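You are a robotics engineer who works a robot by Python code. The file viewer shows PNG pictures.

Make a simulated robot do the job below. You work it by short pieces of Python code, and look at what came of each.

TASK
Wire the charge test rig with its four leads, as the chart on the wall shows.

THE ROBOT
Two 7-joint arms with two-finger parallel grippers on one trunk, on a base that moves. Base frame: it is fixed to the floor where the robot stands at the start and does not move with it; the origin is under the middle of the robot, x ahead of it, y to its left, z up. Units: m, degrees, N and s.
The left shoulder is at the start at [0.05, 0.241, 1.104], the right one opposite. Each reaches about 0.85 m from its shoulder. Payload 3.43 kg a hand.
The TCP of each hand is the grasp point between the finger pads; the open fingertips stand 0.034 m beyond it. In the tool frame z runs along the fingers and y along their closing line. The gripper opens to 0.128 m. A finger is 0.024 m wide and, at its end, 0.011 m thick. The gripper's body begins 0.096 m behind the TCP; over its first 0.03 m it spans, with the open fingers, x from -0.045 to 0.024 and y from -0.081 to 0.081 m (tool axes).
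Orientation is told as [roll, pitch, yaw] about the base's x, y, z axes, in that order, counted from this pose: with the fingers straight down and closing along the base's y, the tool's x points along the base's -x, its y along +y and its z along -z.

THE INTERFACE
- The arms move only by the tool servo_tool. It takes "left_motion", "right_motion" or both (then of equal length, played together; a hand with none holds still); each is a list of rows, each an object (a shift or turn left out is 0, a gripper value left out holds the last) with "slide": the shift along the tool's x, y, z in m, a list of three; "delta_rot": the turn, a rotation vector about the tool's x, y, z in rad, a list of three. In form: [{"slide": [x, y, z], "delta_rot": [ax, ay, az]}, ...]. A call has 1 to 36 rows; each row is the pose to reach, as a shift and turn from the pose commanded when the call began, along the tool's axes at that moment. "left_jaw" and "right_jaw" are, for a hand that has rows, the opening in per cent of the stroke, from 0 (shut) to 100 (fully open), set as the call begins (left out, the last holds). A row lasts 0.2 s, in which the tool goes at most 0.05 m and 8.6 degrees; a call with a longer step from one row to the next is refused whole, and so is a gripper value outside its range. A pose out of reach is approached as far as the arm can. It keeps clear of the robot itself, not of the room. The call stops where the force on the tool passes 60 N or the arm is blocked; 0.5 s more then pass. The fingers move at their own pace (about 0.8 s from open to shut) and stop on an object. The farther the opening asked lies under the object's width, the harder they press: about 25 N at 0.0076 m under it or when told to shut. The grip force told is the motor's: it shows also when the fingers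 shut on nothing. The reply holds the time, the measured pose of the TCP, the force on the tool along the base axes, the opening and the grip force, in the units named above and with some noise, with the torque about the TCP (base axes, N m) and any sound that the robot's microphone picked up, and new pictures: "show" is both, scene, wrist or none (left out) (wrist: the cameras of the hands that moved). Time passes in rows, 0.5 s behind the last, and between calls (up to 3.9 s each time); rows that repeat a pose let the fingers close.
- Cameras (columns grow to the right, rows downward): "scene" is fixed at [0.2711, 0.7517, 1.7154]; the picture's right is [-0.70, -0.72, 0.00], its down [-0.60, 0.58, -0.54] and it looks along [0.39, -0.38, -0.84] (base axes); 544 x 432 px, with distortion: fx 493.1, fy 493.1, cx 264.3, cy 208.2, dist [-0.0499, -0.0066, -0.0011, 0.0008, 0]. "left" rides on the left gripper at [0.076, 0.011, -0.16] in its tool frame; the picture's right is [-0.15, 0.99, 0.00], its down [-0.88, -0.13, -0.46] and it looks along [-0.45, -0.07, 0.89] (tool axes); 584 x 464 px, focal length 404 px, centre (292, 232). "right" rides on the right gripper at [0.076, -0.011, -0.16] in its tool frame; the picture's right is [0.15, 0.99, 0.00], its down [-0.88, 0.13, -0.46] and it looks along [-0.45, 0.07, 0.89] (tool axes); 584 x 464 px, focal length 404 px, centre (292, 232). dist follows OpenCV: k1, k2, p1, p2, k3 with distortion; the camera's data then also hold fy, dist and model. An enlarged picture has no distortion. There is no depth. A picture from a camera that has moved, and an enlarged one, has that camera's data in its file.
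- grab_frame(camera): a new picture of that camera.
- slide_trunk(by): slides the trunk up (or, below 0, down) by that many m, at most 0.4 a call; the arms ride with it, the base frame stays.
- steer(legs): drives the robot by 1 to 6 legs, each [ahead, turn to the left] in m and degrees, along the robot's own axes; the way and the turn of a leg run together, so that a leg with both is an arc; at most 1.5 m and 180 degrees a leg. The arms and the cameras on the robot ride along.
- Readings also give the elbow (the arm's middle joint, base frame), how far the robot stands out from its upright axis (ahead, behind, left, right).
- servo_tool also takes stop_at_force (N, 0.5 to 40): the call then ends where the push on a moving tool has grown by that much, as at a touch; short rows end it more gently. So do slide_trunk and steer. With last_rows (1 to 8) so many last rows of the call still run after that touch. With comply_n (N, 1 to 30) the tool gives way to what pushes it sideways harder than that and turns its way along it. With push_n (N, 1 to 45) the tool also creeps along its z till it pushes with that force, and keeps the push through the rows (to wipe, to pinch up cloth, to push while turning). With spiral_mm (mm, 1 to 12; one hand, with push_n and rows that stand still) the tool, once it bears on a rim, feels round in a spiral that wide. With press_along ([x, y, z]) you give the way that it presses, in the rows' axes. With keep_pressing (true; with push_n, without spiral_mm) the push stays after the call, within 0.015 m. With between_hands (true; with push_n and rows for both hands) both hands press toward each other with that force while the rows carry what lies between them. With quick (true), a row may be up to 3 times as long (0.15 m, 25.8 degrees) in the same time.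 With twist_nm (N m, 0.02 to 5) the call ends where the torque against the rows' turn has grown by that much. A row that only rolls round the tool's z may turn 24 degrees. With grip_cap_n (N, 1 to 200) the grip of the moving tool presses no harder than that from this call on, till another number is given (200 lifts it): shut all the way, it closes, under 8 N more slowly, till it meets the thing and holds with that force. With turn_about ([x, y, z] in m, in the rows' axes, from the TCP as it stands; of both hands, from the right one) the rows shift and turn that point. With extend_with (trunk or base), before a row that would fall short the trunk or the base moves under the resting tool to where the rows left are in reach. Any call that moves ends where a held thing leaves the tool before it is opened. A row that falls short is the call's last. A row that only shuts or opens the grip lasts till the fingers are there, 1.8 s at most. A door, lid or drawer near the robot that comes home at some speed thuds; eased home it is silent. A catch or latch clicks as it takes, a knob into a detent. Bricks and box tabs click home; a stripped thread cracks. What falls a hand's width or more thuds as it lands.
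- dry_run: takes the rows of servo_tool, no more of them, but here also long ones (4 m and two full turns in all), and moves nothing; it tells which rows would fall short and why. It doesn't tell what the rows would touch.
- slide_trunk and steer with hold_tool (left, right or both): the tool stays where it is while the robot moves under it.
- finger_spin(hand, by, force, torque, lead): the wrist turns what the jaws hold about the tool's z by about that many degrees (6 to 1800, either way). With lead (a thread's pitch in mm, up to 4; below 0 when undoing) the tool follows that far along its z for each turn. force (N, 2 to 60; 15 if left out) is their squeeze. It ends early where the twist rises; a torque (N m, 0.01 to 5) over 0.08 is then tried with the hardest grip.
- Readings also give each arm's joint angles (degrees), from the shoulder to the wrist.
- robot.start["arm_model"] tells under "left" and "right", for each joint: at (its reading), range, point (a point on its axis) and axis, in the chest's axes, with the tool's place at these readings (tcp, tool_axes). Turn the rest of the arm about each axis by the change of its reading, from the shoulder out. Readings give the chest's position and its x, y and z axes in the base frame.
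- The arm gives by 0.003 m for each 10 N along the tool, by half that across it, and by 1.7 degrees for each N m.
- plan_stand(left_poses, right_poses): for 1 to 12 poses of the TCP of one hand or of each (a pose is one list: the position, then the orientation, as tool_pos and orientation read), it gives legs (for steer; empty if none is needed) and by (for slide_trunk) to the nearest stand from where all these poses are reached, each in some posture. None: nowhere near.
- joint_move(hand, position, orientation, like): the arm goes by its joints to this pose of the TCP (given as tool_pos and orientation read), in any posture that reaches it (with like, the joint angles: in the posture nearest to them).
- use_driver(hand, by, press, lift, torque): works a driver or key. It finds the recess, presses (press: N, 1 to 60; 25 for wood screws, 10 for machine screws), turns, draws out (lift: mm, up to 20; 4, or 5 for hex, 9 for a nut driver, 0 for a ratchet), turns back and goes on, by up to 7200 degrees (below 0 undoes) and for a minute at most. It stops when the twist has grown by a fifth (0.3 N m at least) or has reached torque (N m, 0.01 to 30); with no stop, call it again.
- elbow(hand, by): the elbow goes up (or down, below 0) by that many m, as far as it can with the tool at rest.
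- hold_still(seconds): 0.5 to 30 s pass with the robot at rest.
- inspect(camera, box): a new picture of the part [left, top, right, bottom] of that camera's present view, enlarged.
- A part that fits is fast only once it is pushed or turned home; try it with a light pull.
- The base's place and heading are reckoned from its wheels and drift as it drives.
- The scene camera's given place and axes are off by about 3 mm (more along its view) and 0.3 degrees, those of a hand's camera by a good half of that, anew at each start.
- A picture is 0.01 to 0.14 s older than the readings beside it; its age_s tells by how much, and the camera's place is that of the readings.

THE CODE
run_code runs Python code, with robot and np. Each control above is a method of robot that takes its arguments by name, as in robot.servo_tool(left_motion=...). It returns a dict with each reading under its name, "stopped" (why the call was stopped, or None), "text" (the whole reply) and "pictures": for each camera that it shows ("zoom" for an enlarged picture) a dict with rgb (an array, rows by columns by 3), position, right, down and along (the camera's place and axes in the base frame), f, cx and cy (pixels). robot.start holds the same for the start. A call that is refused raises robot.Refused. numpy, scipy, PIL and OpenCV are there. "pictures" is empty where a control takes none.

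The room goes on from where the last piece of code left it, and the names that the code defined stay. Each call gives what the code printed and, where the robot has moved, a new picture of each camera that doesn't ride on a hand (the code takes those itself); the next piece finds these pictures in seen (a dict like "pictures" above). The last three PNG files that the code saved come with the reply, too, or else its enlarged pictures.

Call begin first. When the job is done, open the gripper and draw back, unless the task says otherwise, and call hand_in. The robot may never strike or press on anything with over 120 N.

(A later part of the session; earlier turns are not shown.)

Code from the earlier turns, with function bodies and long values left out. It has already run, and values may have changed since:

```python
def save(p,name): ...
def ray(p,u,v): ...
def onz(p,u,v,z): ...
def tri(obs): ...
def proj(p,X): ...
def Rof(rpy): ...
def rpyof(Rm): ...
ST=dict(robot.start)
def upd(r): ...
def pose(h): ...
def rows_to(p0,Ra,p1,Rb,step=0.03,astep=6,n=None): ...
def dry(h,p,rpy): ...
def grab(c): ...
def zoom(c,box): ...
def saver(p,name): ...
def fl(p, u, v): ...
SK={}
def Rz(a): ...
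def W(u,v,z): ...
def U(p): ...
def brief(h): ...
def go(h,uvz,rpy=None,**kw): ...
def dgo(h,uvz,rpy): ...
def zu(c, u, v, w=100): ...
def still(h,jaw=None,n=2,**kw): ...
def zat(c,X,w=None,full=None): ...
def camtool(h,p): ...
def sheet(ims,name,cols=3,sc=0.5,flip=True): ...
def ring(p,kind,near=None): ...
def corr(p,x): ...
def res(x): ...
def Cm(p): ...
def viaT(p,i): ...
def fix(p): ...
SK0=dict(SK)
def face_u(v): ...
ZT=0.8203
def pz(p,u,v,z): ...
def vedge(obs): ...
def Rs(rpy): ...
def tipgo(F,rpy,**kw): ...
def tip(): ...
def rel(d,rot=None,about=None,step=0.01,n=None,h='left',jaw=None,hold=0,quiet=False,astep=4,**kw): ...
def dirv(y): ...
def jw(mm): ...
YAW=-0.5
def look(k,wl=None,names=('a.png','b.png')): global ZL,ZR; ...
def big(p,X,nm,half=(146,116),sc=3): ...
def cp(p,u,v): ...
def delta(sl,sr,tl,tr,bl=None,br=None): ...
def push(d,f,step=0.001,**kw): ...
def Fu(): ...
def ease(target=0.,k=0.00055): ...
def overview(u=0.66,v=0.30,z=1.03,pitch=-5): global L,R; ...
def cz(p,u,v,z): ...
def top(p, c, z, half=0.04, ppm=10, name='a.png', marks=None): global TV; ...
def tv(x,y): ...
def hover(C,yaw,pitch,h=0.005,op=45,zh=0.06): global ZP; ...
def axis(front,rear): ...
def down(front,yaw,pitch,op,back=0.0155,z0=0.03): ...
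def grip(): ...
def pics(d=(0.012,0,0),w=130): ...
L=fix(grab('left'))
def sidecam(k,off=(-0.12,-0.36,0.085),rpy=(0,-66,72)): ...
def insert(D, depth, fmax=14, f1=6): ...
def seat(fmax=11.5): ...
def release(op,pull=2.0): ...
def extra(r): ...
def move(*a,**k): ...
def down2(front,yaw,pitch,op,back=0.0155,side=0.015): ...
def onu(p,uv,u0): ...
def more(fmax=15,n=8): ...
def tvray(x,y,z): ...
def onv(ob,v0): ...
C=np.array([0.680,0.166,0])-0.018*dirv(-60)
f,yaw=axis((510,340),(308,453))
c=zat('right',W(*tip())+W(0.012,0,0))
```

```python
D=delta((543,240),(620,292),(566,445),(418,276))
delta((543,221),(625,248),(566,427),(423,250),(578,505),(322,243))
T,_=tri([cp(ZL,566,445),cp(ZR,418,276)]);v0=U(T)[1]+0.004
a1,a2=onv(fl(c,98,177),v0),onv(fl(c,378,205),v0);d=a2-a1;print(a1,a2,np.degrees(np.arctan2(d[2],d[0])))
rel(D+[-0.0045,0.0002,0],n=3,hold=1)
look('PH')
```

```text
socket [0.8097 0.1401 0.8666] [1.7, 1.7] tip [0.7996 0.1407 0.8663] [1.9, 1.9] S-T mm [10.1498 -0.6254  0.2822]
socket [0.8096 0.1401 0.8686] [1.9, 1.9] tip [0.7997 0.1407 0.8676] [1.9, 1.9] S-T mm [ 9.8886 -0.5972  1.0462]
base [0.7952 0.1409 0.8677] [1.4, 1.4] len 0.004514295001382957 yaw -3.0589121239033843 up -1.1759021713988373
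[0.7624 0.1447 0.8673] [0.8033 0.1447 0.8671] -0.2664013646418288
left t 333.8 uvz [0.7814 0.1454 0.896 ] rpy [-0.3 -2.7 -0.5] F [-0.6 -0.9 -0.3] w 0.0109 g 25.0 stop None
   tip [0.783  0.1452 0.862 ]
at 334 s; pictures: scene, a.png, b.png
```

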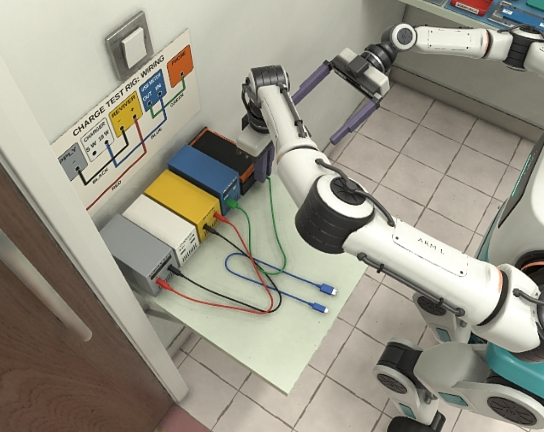

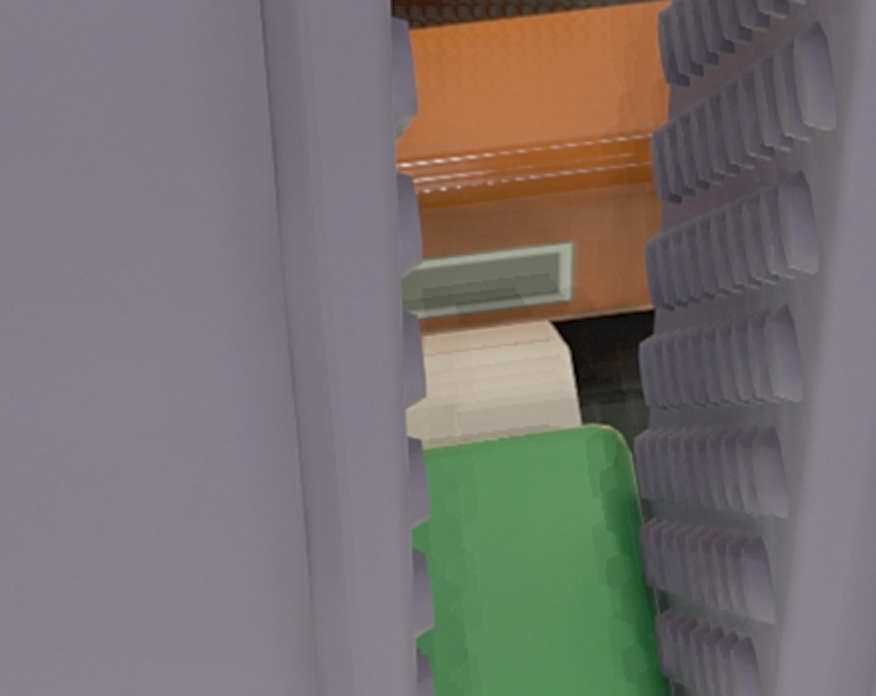

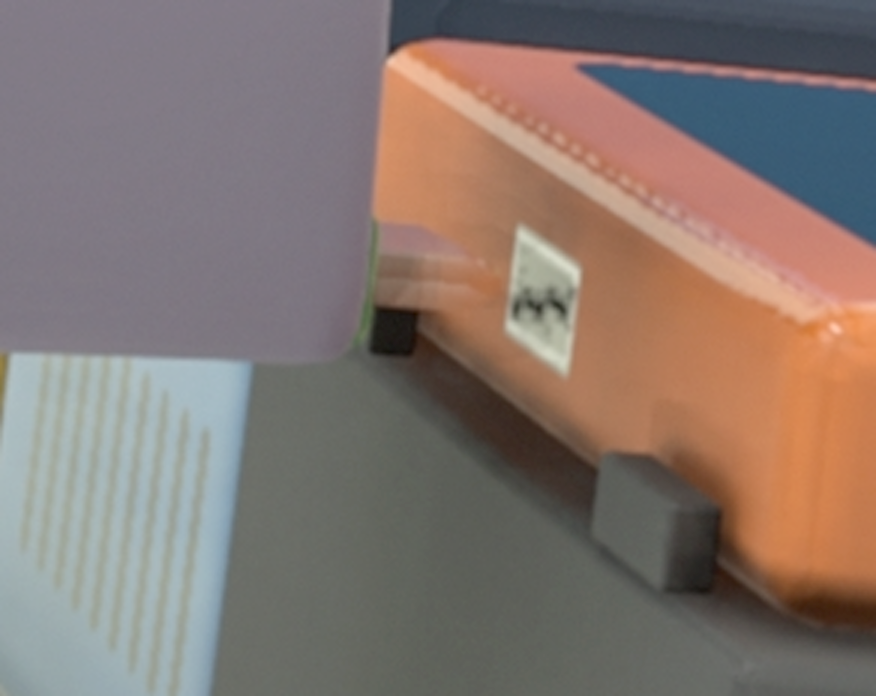

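```python
D=delta((559,272),(572,316),(570,366),(471,287))
D=D+[-0.0018,0.0002,0]
n=dirv(YAW);along=D@n;rel(D-along*n,n=2,quiet=True)
r=push(along+0.003,5,step=0.0006)
look('PH')
```

```text
socket [0.8084 0.1394 0.8657] [1.7, 1.7] tip [0.8032 0.1397 0.8666] [1.9, 1.9] S-T mm [ 5.1717 -0.3487 -0.8254]
left t 337.2 uvz [0.7882 0.1458 0.8946] rpy [-0.2 -2.4 -0.6] F [-5.3  0.3  0.2] w 0.0109 g 24.9 stop None
   tip [0.7897 0.1457 0.8606]
at 338 s; pictures: scene, a.png, b.png
```

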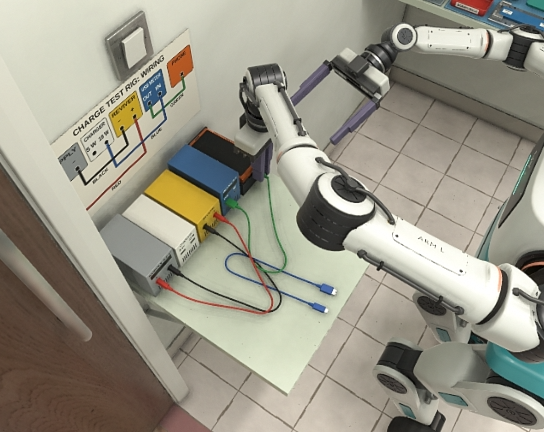

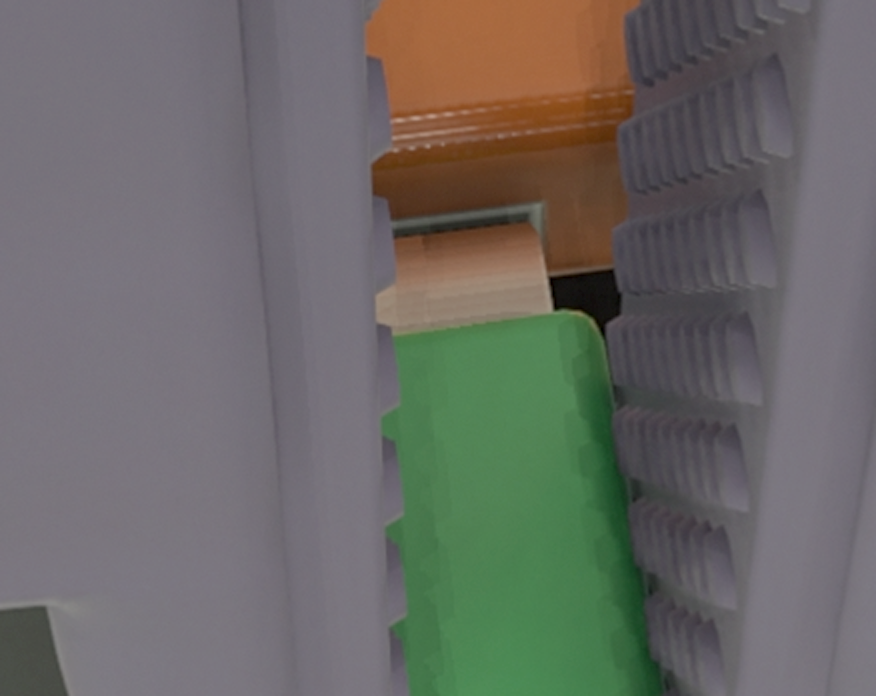

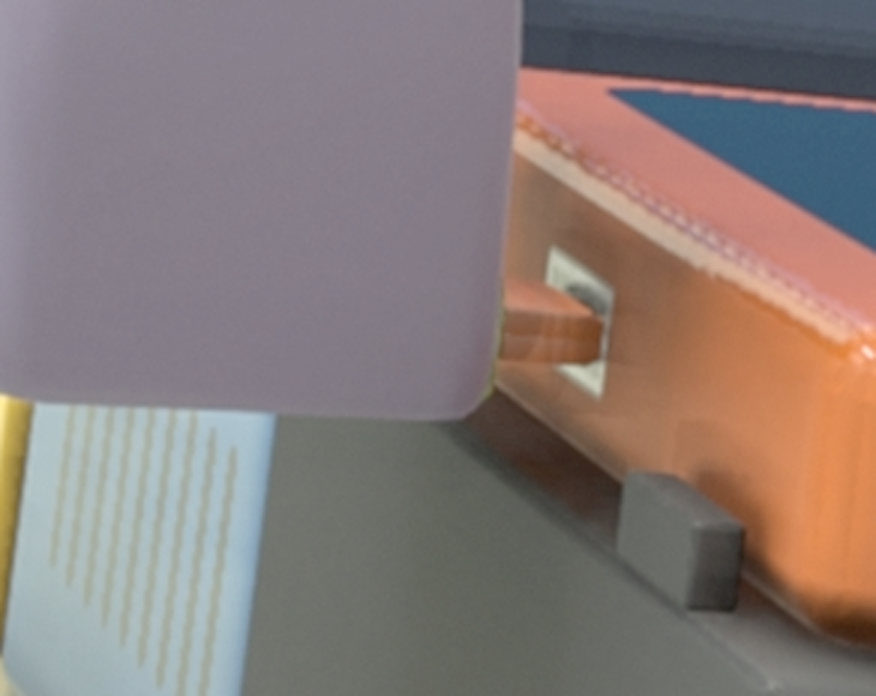

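```python
rel([0,0.0005,0],n=1,hold=1)
ok=more(fmax=13,n=4);print(ok)
if ok: seat()
look('PH')
```

```text
left t 338.2 uvz [0.7882 0.1459 0.8945] rpy [-0.2 -2.5 -0.6] F [-4.8 -0.2  2.1] w 0.0109 g 24.9 stop None
   tip [0.7896 0.1458 0.8605]
  mm [ 0.4 -0.3  1.9] F [-6.9  1.1 -0.1] [-0.01, 0.26, 0.01] None
  mm [ 1.5 -1.   1.7] F [-10.6   1.9   1. ] [0.01, 0.35, 0.01] None
heard: snap
  mm [ 5.7 -0.2  0.5] F [-11.8   2.3   0.9] [-0.05, 0.33, 0.06] None
True
  seat F [-11.8   1.5   1.2] [0.7954 0.1455 0.861 ]
at 342 s; pictures: scene, a.png, b.png
```

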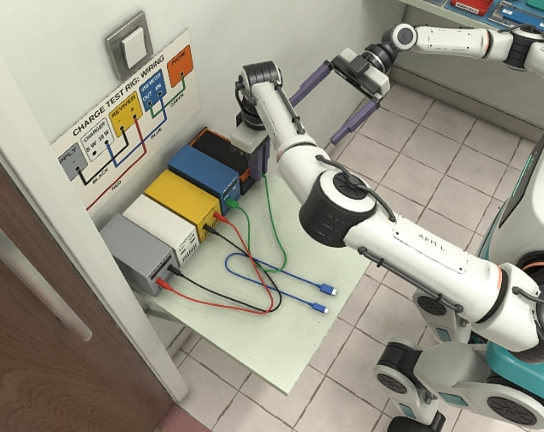

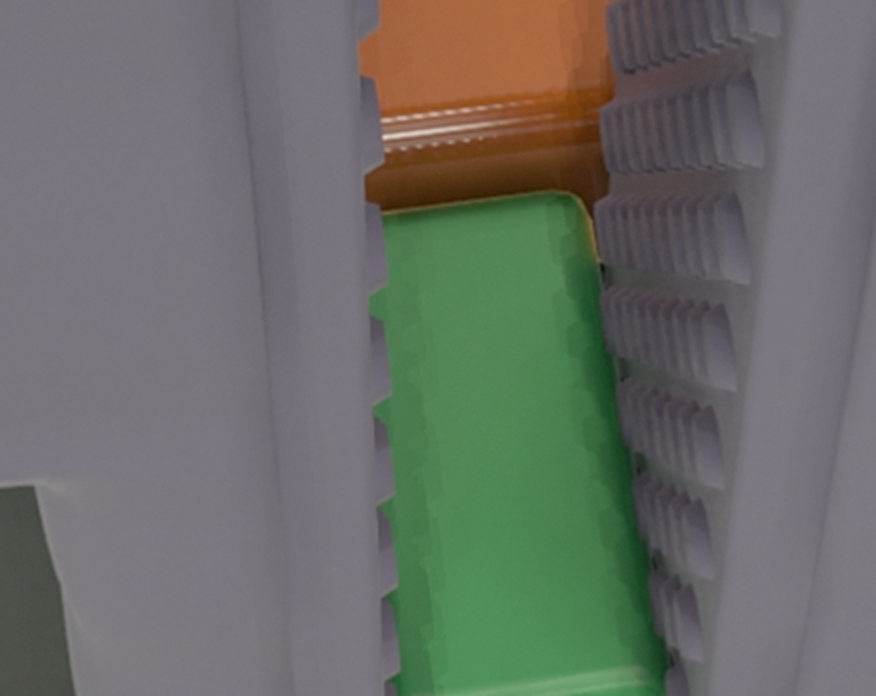

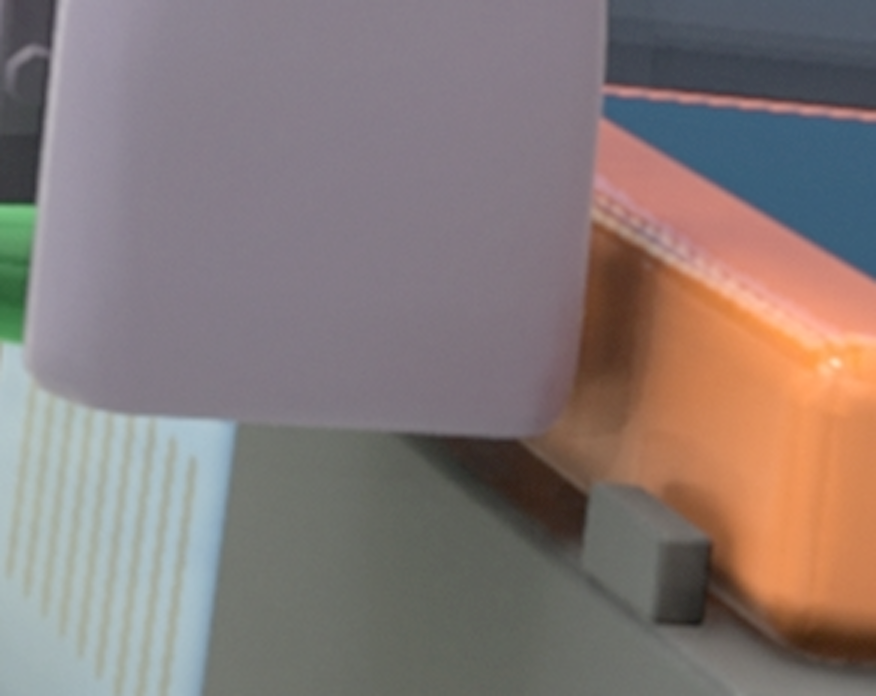

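```python
release(17)
b=zat('right',SK['PH']-W(0.012,0.0,0.0));saver(b,'c.png')
go('right',[0.66,-0.10,0.97],[0,-66,85],step=0.02)
overview(0.61,0.30,1.04,3)
```

```text
F [-12.    1.9   1.7] tip [0.7954 0.1455 0.861 ]
  F [-2.1  1.2 -0.7] tip [0.7956 0.1456 0.8607]
  F [ 2.4 -0.3  0.1] tip [0.7948 0.1451 0.8619]
left t 347.8 uvz [0.7931 0.1453 0.896 ] rpy [-0.1 -2.7 -0.7] F [ 0.1 -0.2 -0.3] w 0.0169 g 0.1 stop None
right t 352.5 uvz [ 0.6594 -0.1012  0.9688] rpy [ -0.9 -66.2  85.6] F [-0.5  0.5 -0.8] w 0.128 g 0.1 stop None
left t 354.5 uvz [0.6106 0.3015 1.0388] rpy [-0.1  2.9  0.2] F [0.2 0.1 0.5] w 0.1279 g 0.0 stop None
at 355 s; pictures: scene, c.png, a.png, b.png
```

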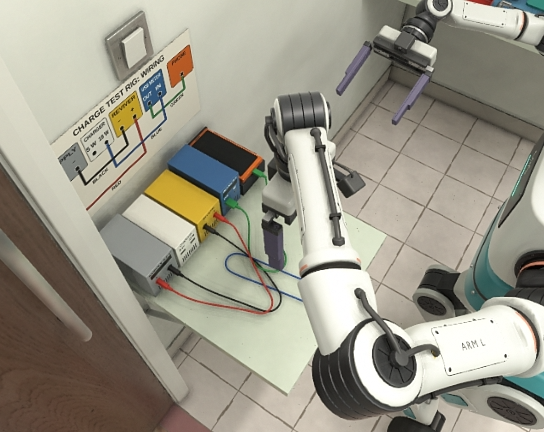

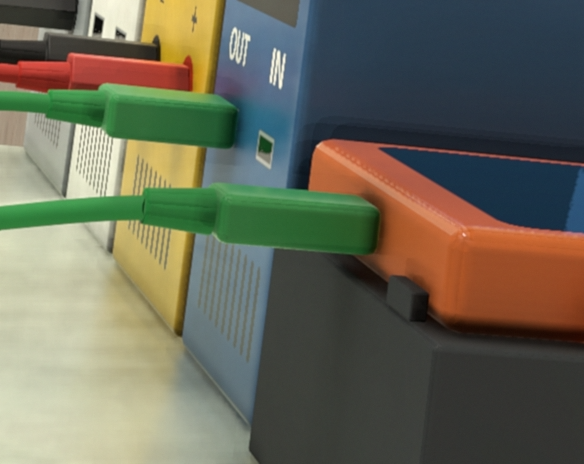

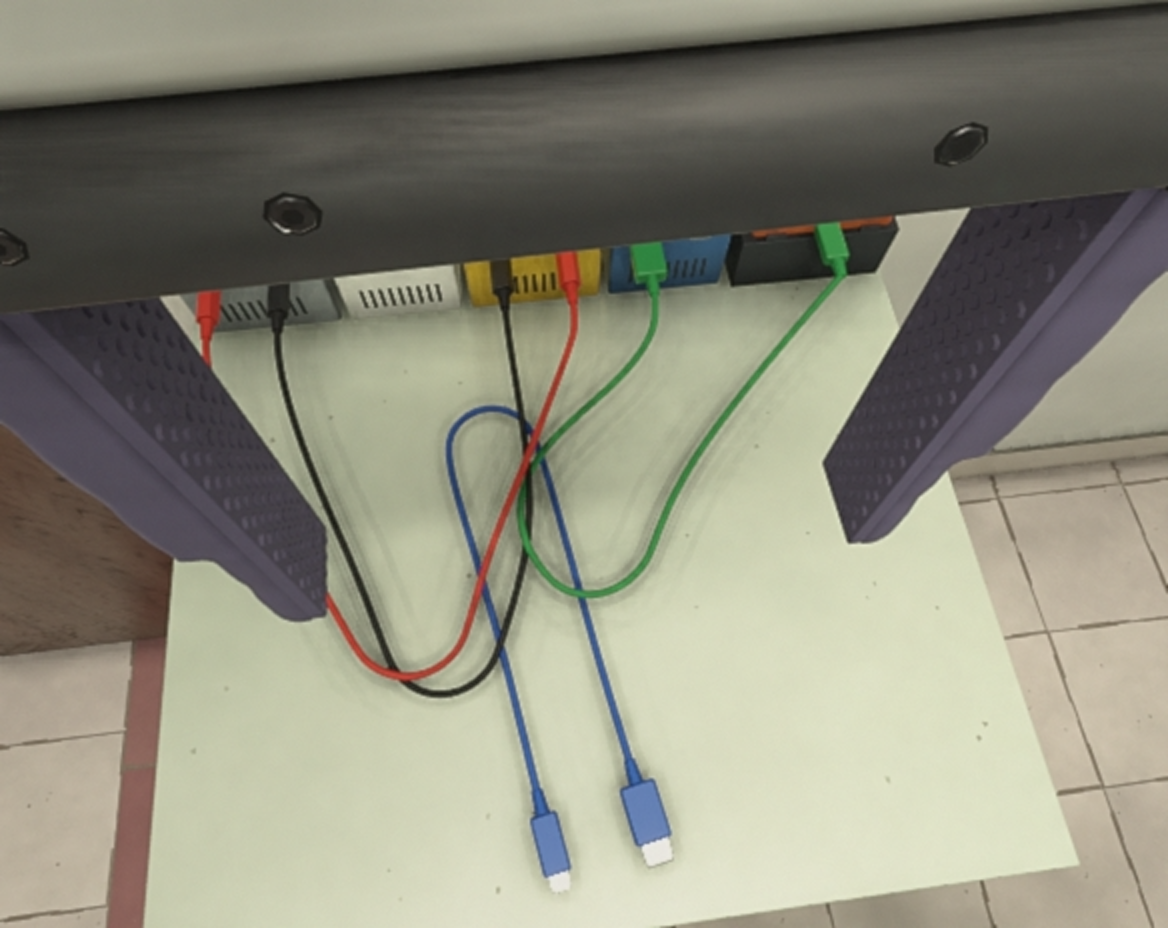

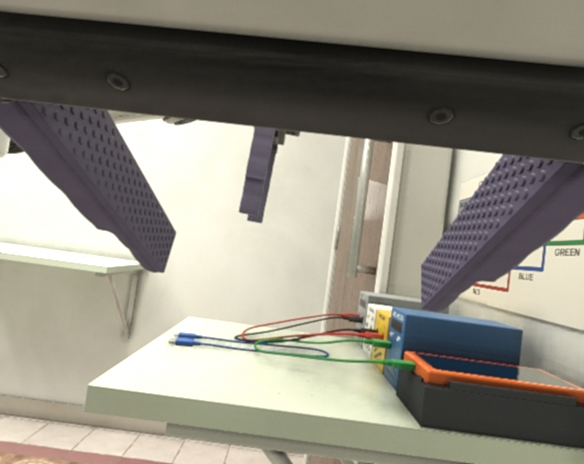

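```python
C=cz(L,550,845,ZT+0.006);d=cz(L,560,888,ZT+.005)-cz(L,538,795,ZT+.005);yaw=np.degrees(np.arctan2(d[1],d[0]));print(C,yaw)
print('A',cz(L,646,812,ZT+0.007),'edge',cz(L,700,920,ZT),cz(L,1078,864,ZT))
go('left',[0.56,0.32,0.98],[0,0,-90],jaw=jw(45),astep=7)
hover(C,yaw,-3,h=0.0065);print(ST['left_joint angles'])
```

```text
[0.5364 0.3236 0.8263] -172.4438175965592
A [0.5432 0.2819 0.8273] edge [0.5001 0.2663 0.8203] [0.4981 0.1043 0.8203]
left t 357.9 uvz [0.5598 0.32   0.9804] rpy [  0.1  -0.2 -90.5] F [-0.4 -0.4 -0.1] w 0.0454 g 0.1 stop None
left t 361.1 uvz [0.5258 0.322  0.9155] rpy [  -0.5   -3.  -172. ] F [ 1.2 -0.2 -0.1] w 0.0454 g 0.0 stop None
[111.5, 67.5, -103.4, 128.6, 103.1, -91.7, -111.4]
at 362 s; pictures: scene, a.png
```

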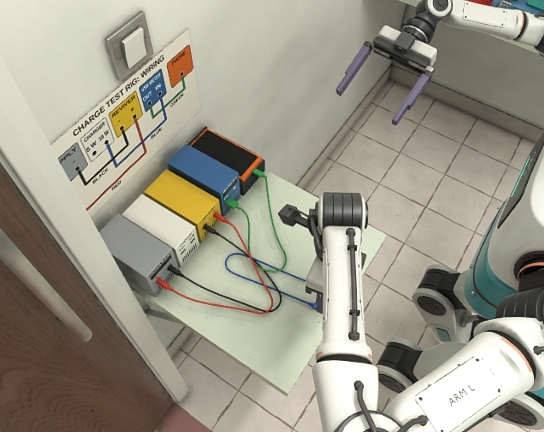

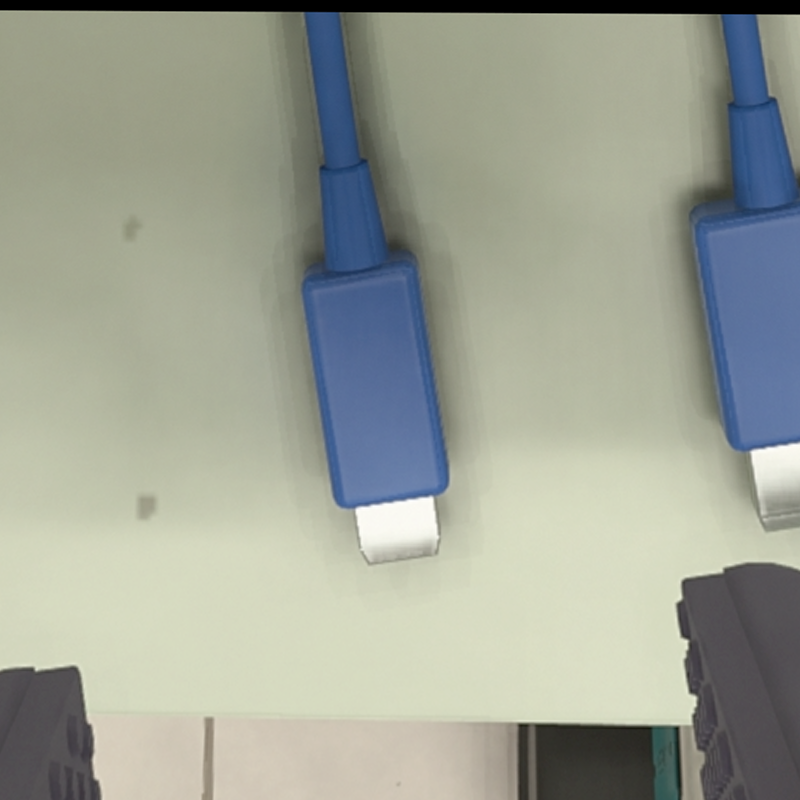

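```python
f,yaw=axis((393,502),(359,272))
down(f,yaw,-3,21,back=0.0165)
grip()
rel([0,0,0.03],step=0.005,quiet=True)
pics((0,0,0))
R=grab('right');saver(R,'c.png')
```

```text
front [0.5262 0.3243 0.    ] len 0.023249946236497 yaw -171.59108826739927
left t 366.9 uvz [0.545  0.3258 0.8554] rpy [   0.2   -2.8 -171.7] F [ 0.   0.1 -0.4] w 0.0214 g 0.1 stop stopped in row 12 (left hand): the force on the tool changed by as much as was asked; the commanded pose now lies on the row's line, as far along as the tool got
   tip [0.5434 0.3254 0.8214]
z above expected mm 0.5127667478146414
left t 368.8 uvz [0.545  0.3258 0.8554] rpy [   0.1   -3.  -171.6] F [ 0.3  0.  -0.6] w 0.0112 g 25.0 stop None
tip [0.5433 0.3255 0.8214]
at 370 s; pictures: scene, a.png, b.png, c.png
```

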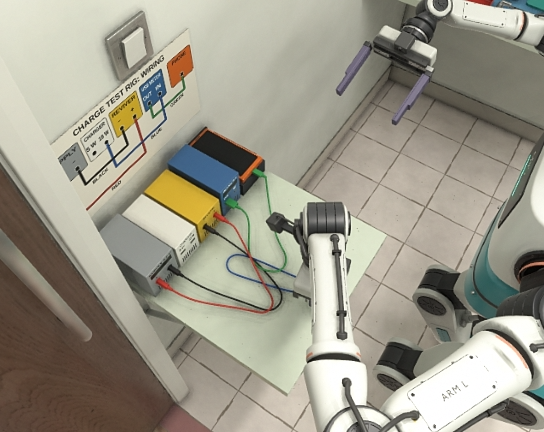

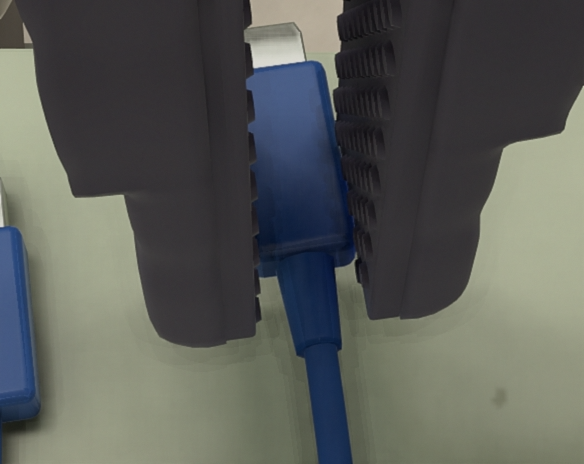

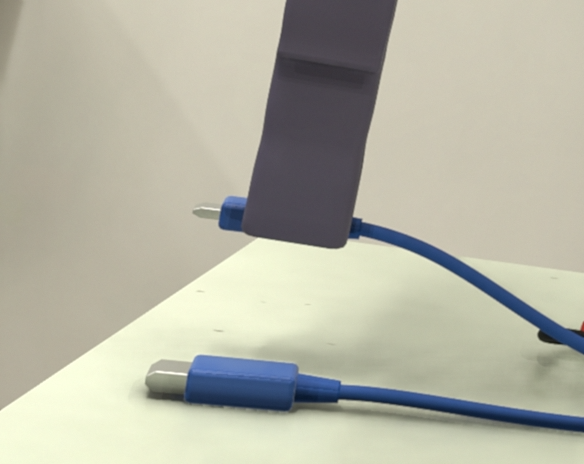

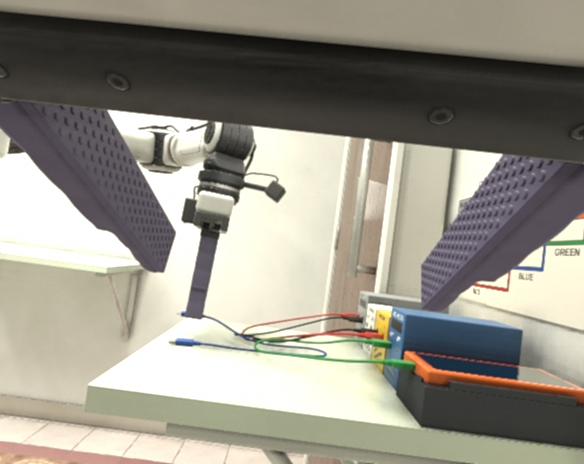

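```python
def both():
    global L,R
    R=grab('right');saver(R,'a.png')
    L=fix(grab('left'));saver(L,'b.png')
tipgo([0.525,0.33,0.90],[0,-3,-165],step=0.008)
tipgo([0.52,0.33,0.96],[0,-3,-150],step=0.008,astep=3)
both()
```

```text
left t 372.2 uvz [0.528  0.3296 0.9329] rpy [   0.2   -3.  -164.9] F [ 0.4 -0.5 -0.2] w 0.0112 g 24.6 stop None
left t 374.2 uvz [0.5207 0.3348 0.9939] rpy [   0.1   -2.9 -150.2] F [-0.4 -0.6 -0.1] w 0.0111 g 25.0 stop None
at 374 s; pictures: scene, a.png, b.png
```

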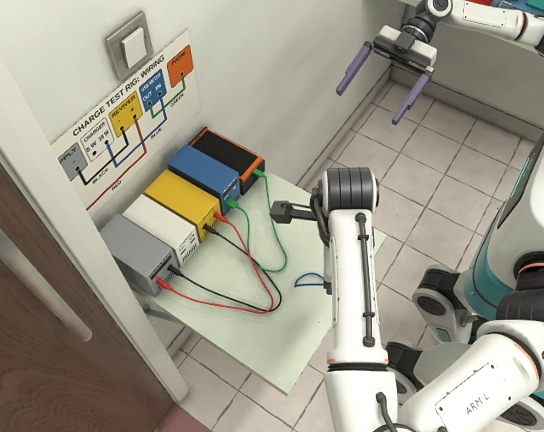

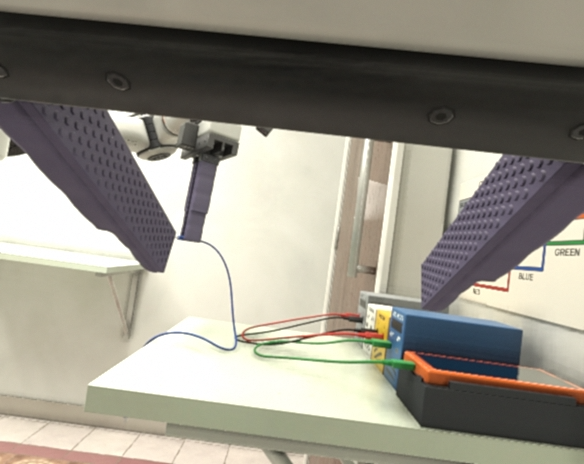

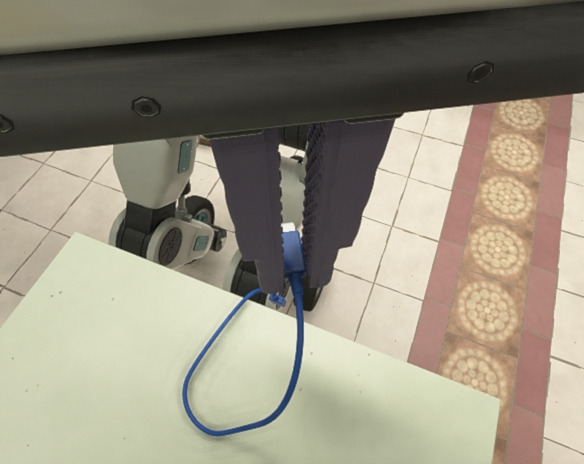

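```python
tipgo([0.58,0.30,1.02],[0,-3,-100],step=0.008,astep=4)
R=grab('right');saver(R,'c.png')
tipgo([0.66,0.27,1.05],[0,-3,-50],step=0.008,astep=4)
print(ST['left_joint angles'])
both()
```

```text
left t 378.6 uvz [0.5807 0.3003 1.0538] rpy [ -0.2  -2.8 -99.6] F [ 0.2 -0.2 -0.4] w 0.0111 g 25.2 stop None
left t 381.8 uvz [0.66   0.2703 1.083 ] rpy [ -0.1  -3.1 -50.3] F [ 0.4 -1.2 -0.2] w 0.0112 g 25.3 stop None
[128.3, 41.1, -104.8, 88.9, 118.5, -98.6, -3.0]
at 382 s; pictures: scene, c.png, a.png, b.png
```

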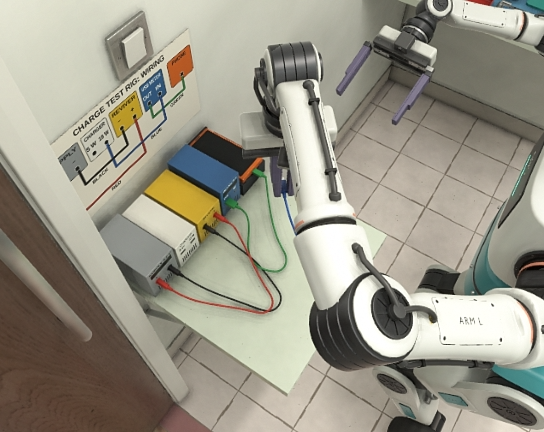

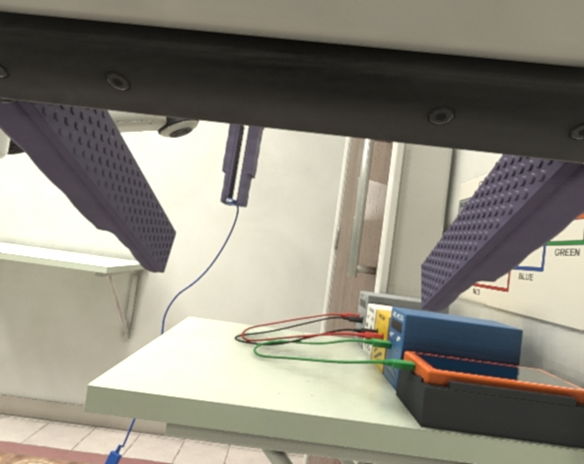

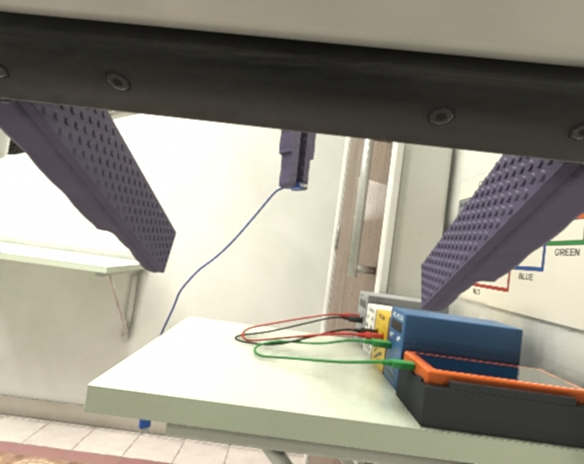

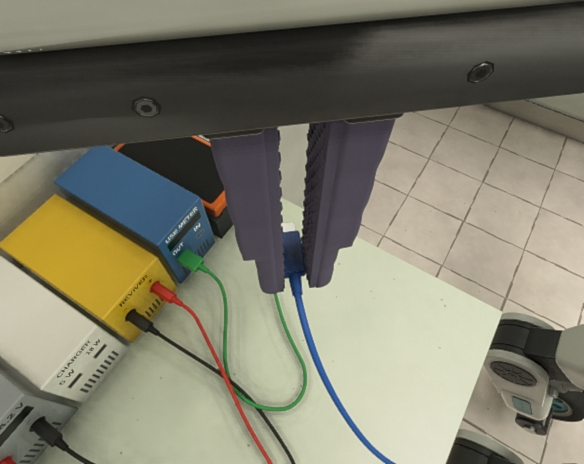

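```python
tipgo([0.63,0.28,1.08],[0,-3,-20],step=0.008,astep=4)
r=upd(robot.slide_trunk(by=0.11,stop_at_force=3));extra(r);brief('left');brief('right');print(ST['left_joint angles'])
upd(robot.hold_still(seconds=2))
both()
```

```text
left t 384.3 uvz [0.6266 0.28   1.1158] rpy [ -0.1  -2.9 -20.1] F [ 0.3  0.  -1. ] w 0.0112 g 24.5 stop None
left t 391.9 uvz [0.628  0.2803 1.224 ] rpy [  0.   -2.9 -20.2] F [ 0.6 -0.5 -0.3] w 0.0111 g 24.6 stop None
right t 391.9 uvz [ 0.66   -0.0999  1.08  ] rpy [ -0.7 -66.2  85.5] F [-0.1  0.3 -0.2] w 0.128 g 0.1 stop None
[137.1, 43.0, -109.0, 93.2, 122.8, -100.1, 28.1]
at 394 s; pictures: scene, a.png, b.png
```

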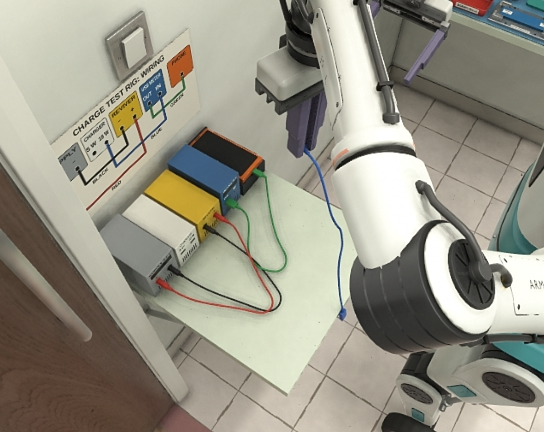

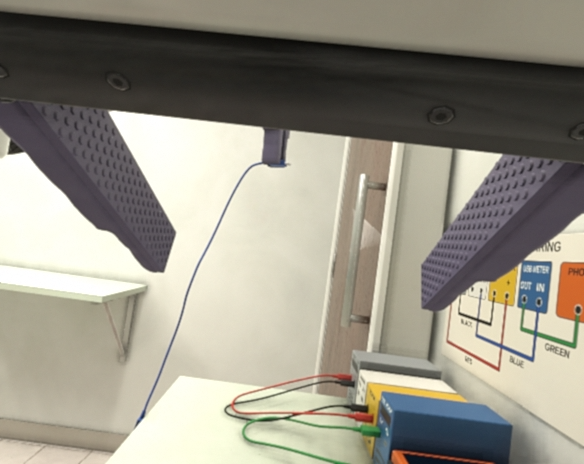

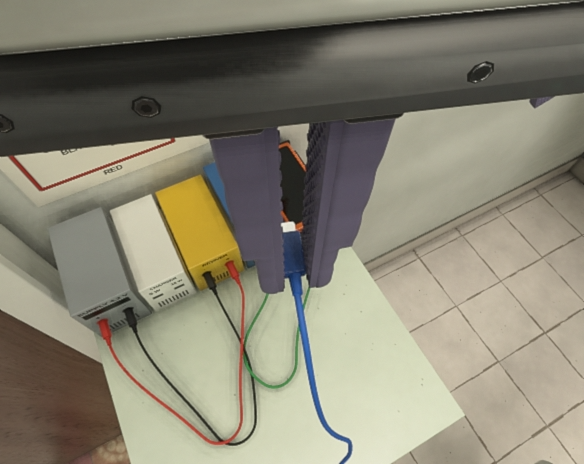

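```python
go('right',[0.62,-0.10,0.99],[0,-66,88],step=0.02)
r=rel([-0.04,0,0.0],step=0.005,quiet=True);extra(r)
r=rel([0,0,0.05],step=0.003,stop_at_force=3);extra(r)
upd(robot.hold_still(seconds=3));print(ST['left_joint angles'])
both()
```

```text
right t 395.4 uvz [ 0.6196 -0.1001  0.988 ] rpy [ -0.3 -66.1  88. ] F [-1.4  0.2  0. ] w 0.128 g 0.1 stop None
left t 401.2 uvz [0.587  0.2811 1.2749] rpy [ -0.1  -3.  -20.2] F [ 0.2  0.1 -0.2] w 0.0111 g 25.2 stop None
   tip [0.5886 0.2804 1.2409]
[143.1, 43.7, -105.6, 93.6, 127.9, -106.9, 31.1]
at 404 s; pictures: scene, a.png, b.png
```

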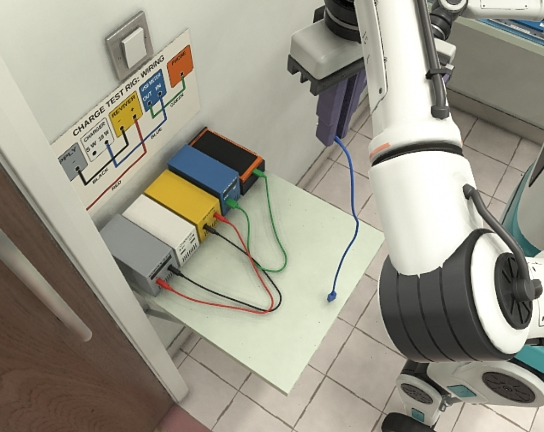

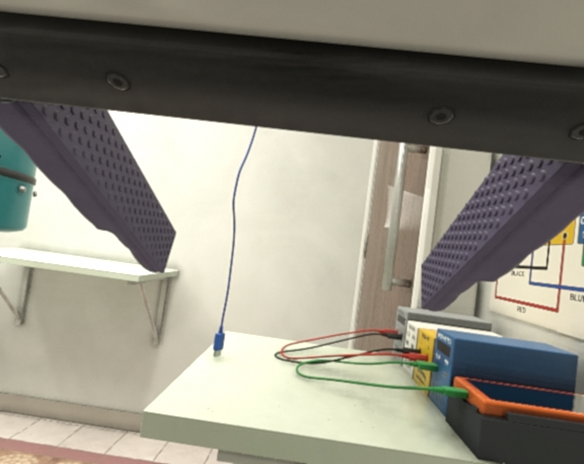

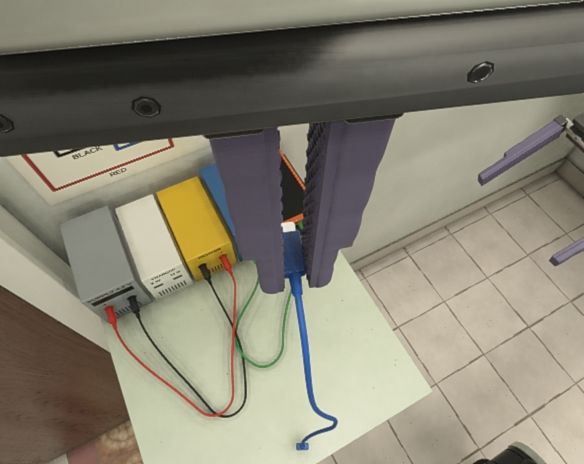

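```python
tipgo([0.60,0.33,1.275],[0,-35,0],step=0.005,astep=2.5)
upd(robot.hold_still(seconds=1))
tipgo([0.76,0.355,1.275],[0,-35,0],step=0.006)
go('right',[0.68,-0.06,0.96],[0,-66,82],step=0.02)
upd(robot.hold_still(seconds=3));print(ST['left_joint angles'])
both()
S=zoom('scene',[140,180,290,300]);save(S,'c.png')
```

```text
left t 407.7 uvz [0.5814 0.3291 1.3019] rpy [ -0.4 -35.1   0.4] F [-0.2  0.2 -0.3] w 0.0111 g 25.0 stop None
left t 414.5 uvz [0.7402 0.3546 1.3049] rpy [  0.2 -35.3   0.1] F [ 0.3 -0.2  0.1] w 0.0111 g 25.0 stop None
right t 415.8 uvz [ 0.6802 -0.0585  0.96  ] rpy [  0.5 -65.7  81.8] F [ 0.1  0.8 -0.2] w 0.128 g 0.0 stop None
[139.4, 50.3, -105.6, 89.1, 98.7, -85.6, 37.5]
at 419 s; pictures: scene, a.png, b.png, c.png
```

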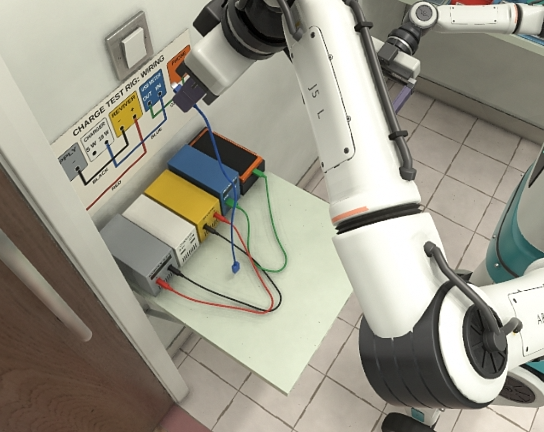

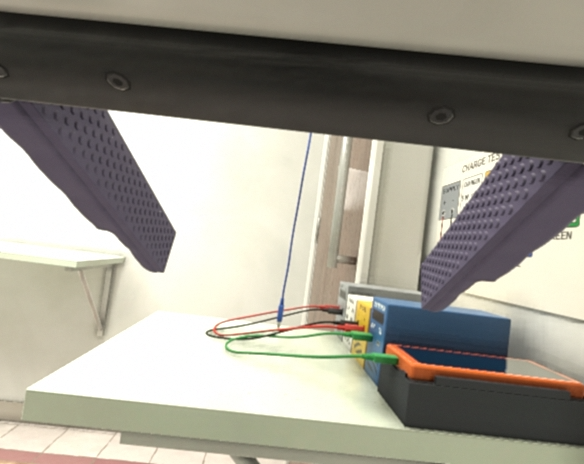

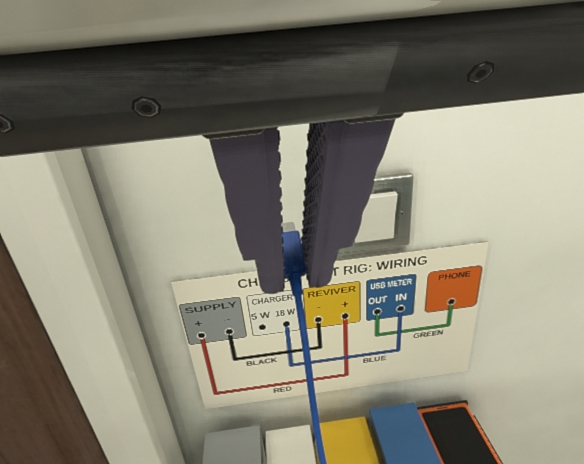

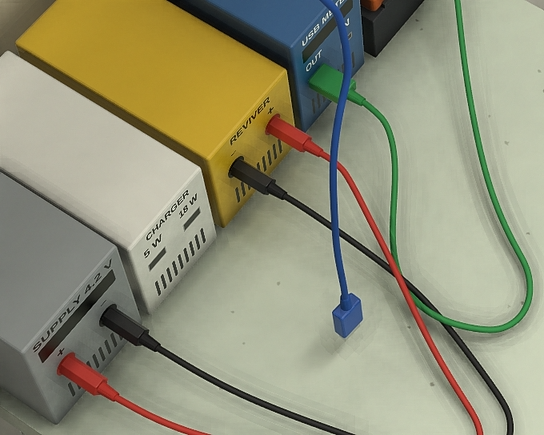

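```python
OFF=SK['R+']-SK0['R+'] if False else W(0.008,-0.0065,-0.002)
Sx=dict(S);Sx['position']=S['position']+OFF
X,e=tri([(Sx,349,333),fl(R,279,322)]);print(U(X),e)
A=U(X)
d=np.array([0.775-A[0],0.367-A[1],0]);print(d)
rel(d,step=0.004)
upd(robot.hold_still(seconds=2))
c=zat('right',W(0.765,0.367,0.85),w=140);saver(c,'a.png')
S=zoom('scene',[140,180,290,300]);save(S,'c.png')
```

```text
[0.7081 0.3585 0.8482] [1.9, 1.9]
[0.0669 0.0085 0.    ]
left t 422.6 uvz [0.8061 0.3634 1.3047] rpy [  0.5 -35.1  -0.2] F [-0.8  0.1  0. ] w 0.0111 g 25.0 stop None
   tip [0.8256 0.3636 1.2769]
at 425 s; pictures: scene, a.png, c.png
```

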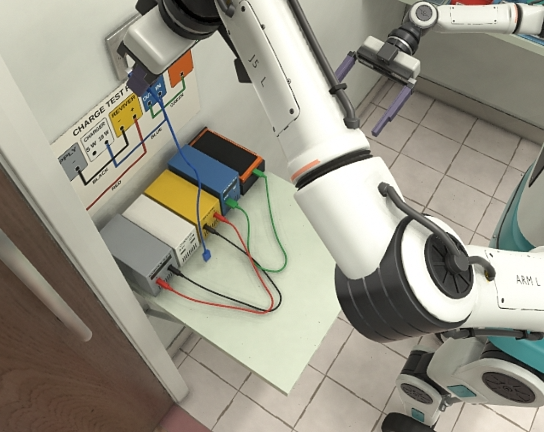

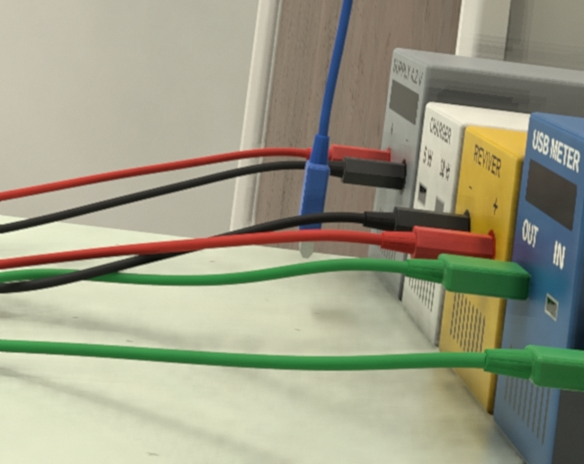

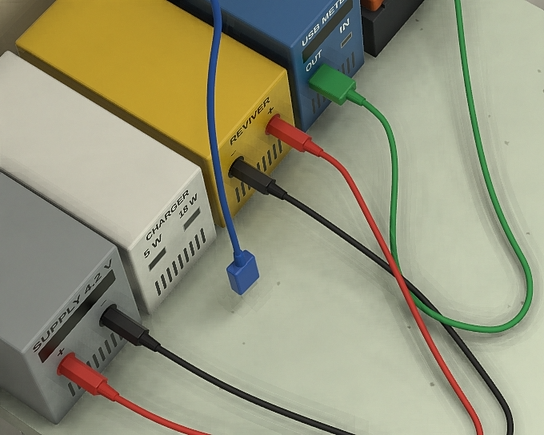

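```python
rel([0,0,-0.023],step=0.003,quiet=True)
rel([-0.05,0,-0.006],step=0.005,quiet=True)
rel([-0.06,0,-0.018],step=0.005,quiet=True)
c=zat('right',W(0.765,0.367,0.85),w=140);saver(c,'a.png')
rel([-0.06,-0.005,-0.05],step=0.005)
c=zat('right',W(0.745,0.367,0.85),w=140);saver(c,'b.png')
S=zoom('scene',[140,180,290,300]);save(S,'c.png')
```

```text
left t 436.7 uvz [0.6365 0.3597 1.2072] rpy [  0.5 -35.2   0. ] F [-0.8 -0.9 -0.6] w 0.0111 g 24.7 stop None
   tip [0.6561 0.36   1.1794]
at 437 s; pictures: scene, a.png, b.png, c.png
```

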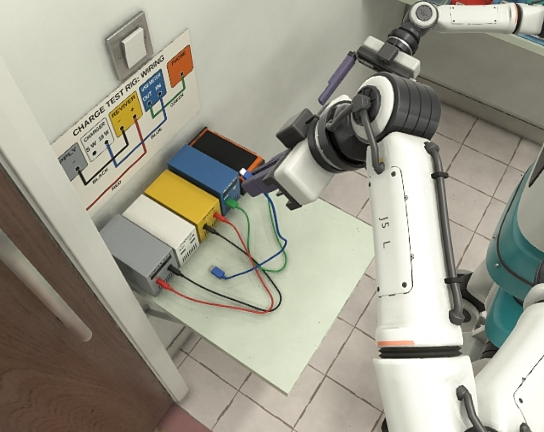

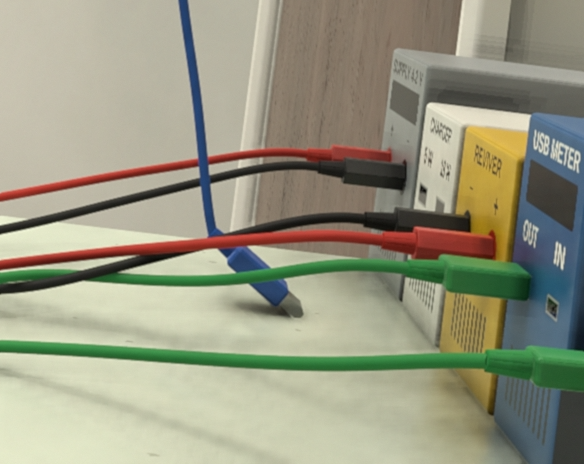

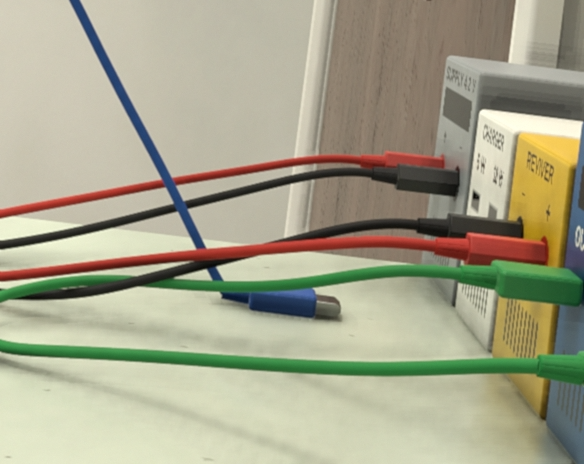

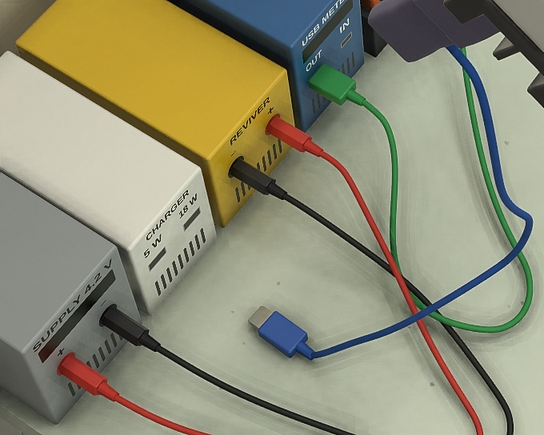

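```python
go('right',[0.68,-0.06,1.07],[0,-66,82],step=0.03)
tipgo([0.61,0.33,1.13],[0,-20,0],step=0.006,astep=2.5)
r=upd(robot.slide_trunk(by=-0.11,stop_at_force=4));extra(r);brief('left')
tipgo([0.67,0.25,0.965],[0,-3,0],step=0.006,astep=2.5)
both()
S=zoom('scene',[140,180,320,325]);save(S,'c.png')
```

```text
right t 438.0 uvz [ 0.6782 -0.0603  1.0705] rpy [  0.1 -66.1  81.8] F [ 0.2 -0.4  0.7] w 0.128 g 0.2 stop None
left t 440.9 uvz [0.5973 0.3298 1.1623] rpy [  0.  -19.9   0.3] F [ 0.5  0.6 -0.1] w 0.0111 g 25.2 stop None
left t 448.2 uvz [0.5972 0.3307 1.0519] rpy [  0.1 -20.    0.3] F [-1.2  0.3 -0.9] w 0.0111 g 25.3 stop None
left t 452.6 uvz [0.67   0.2499 1.0003] rpy [-0.4 -3.  -0.2] F [-0.5 -0.3 -0.3] w 0.0111 g 25.1 stop None
at 453 s; pictures: scene, a.png, b.png, c.png
```

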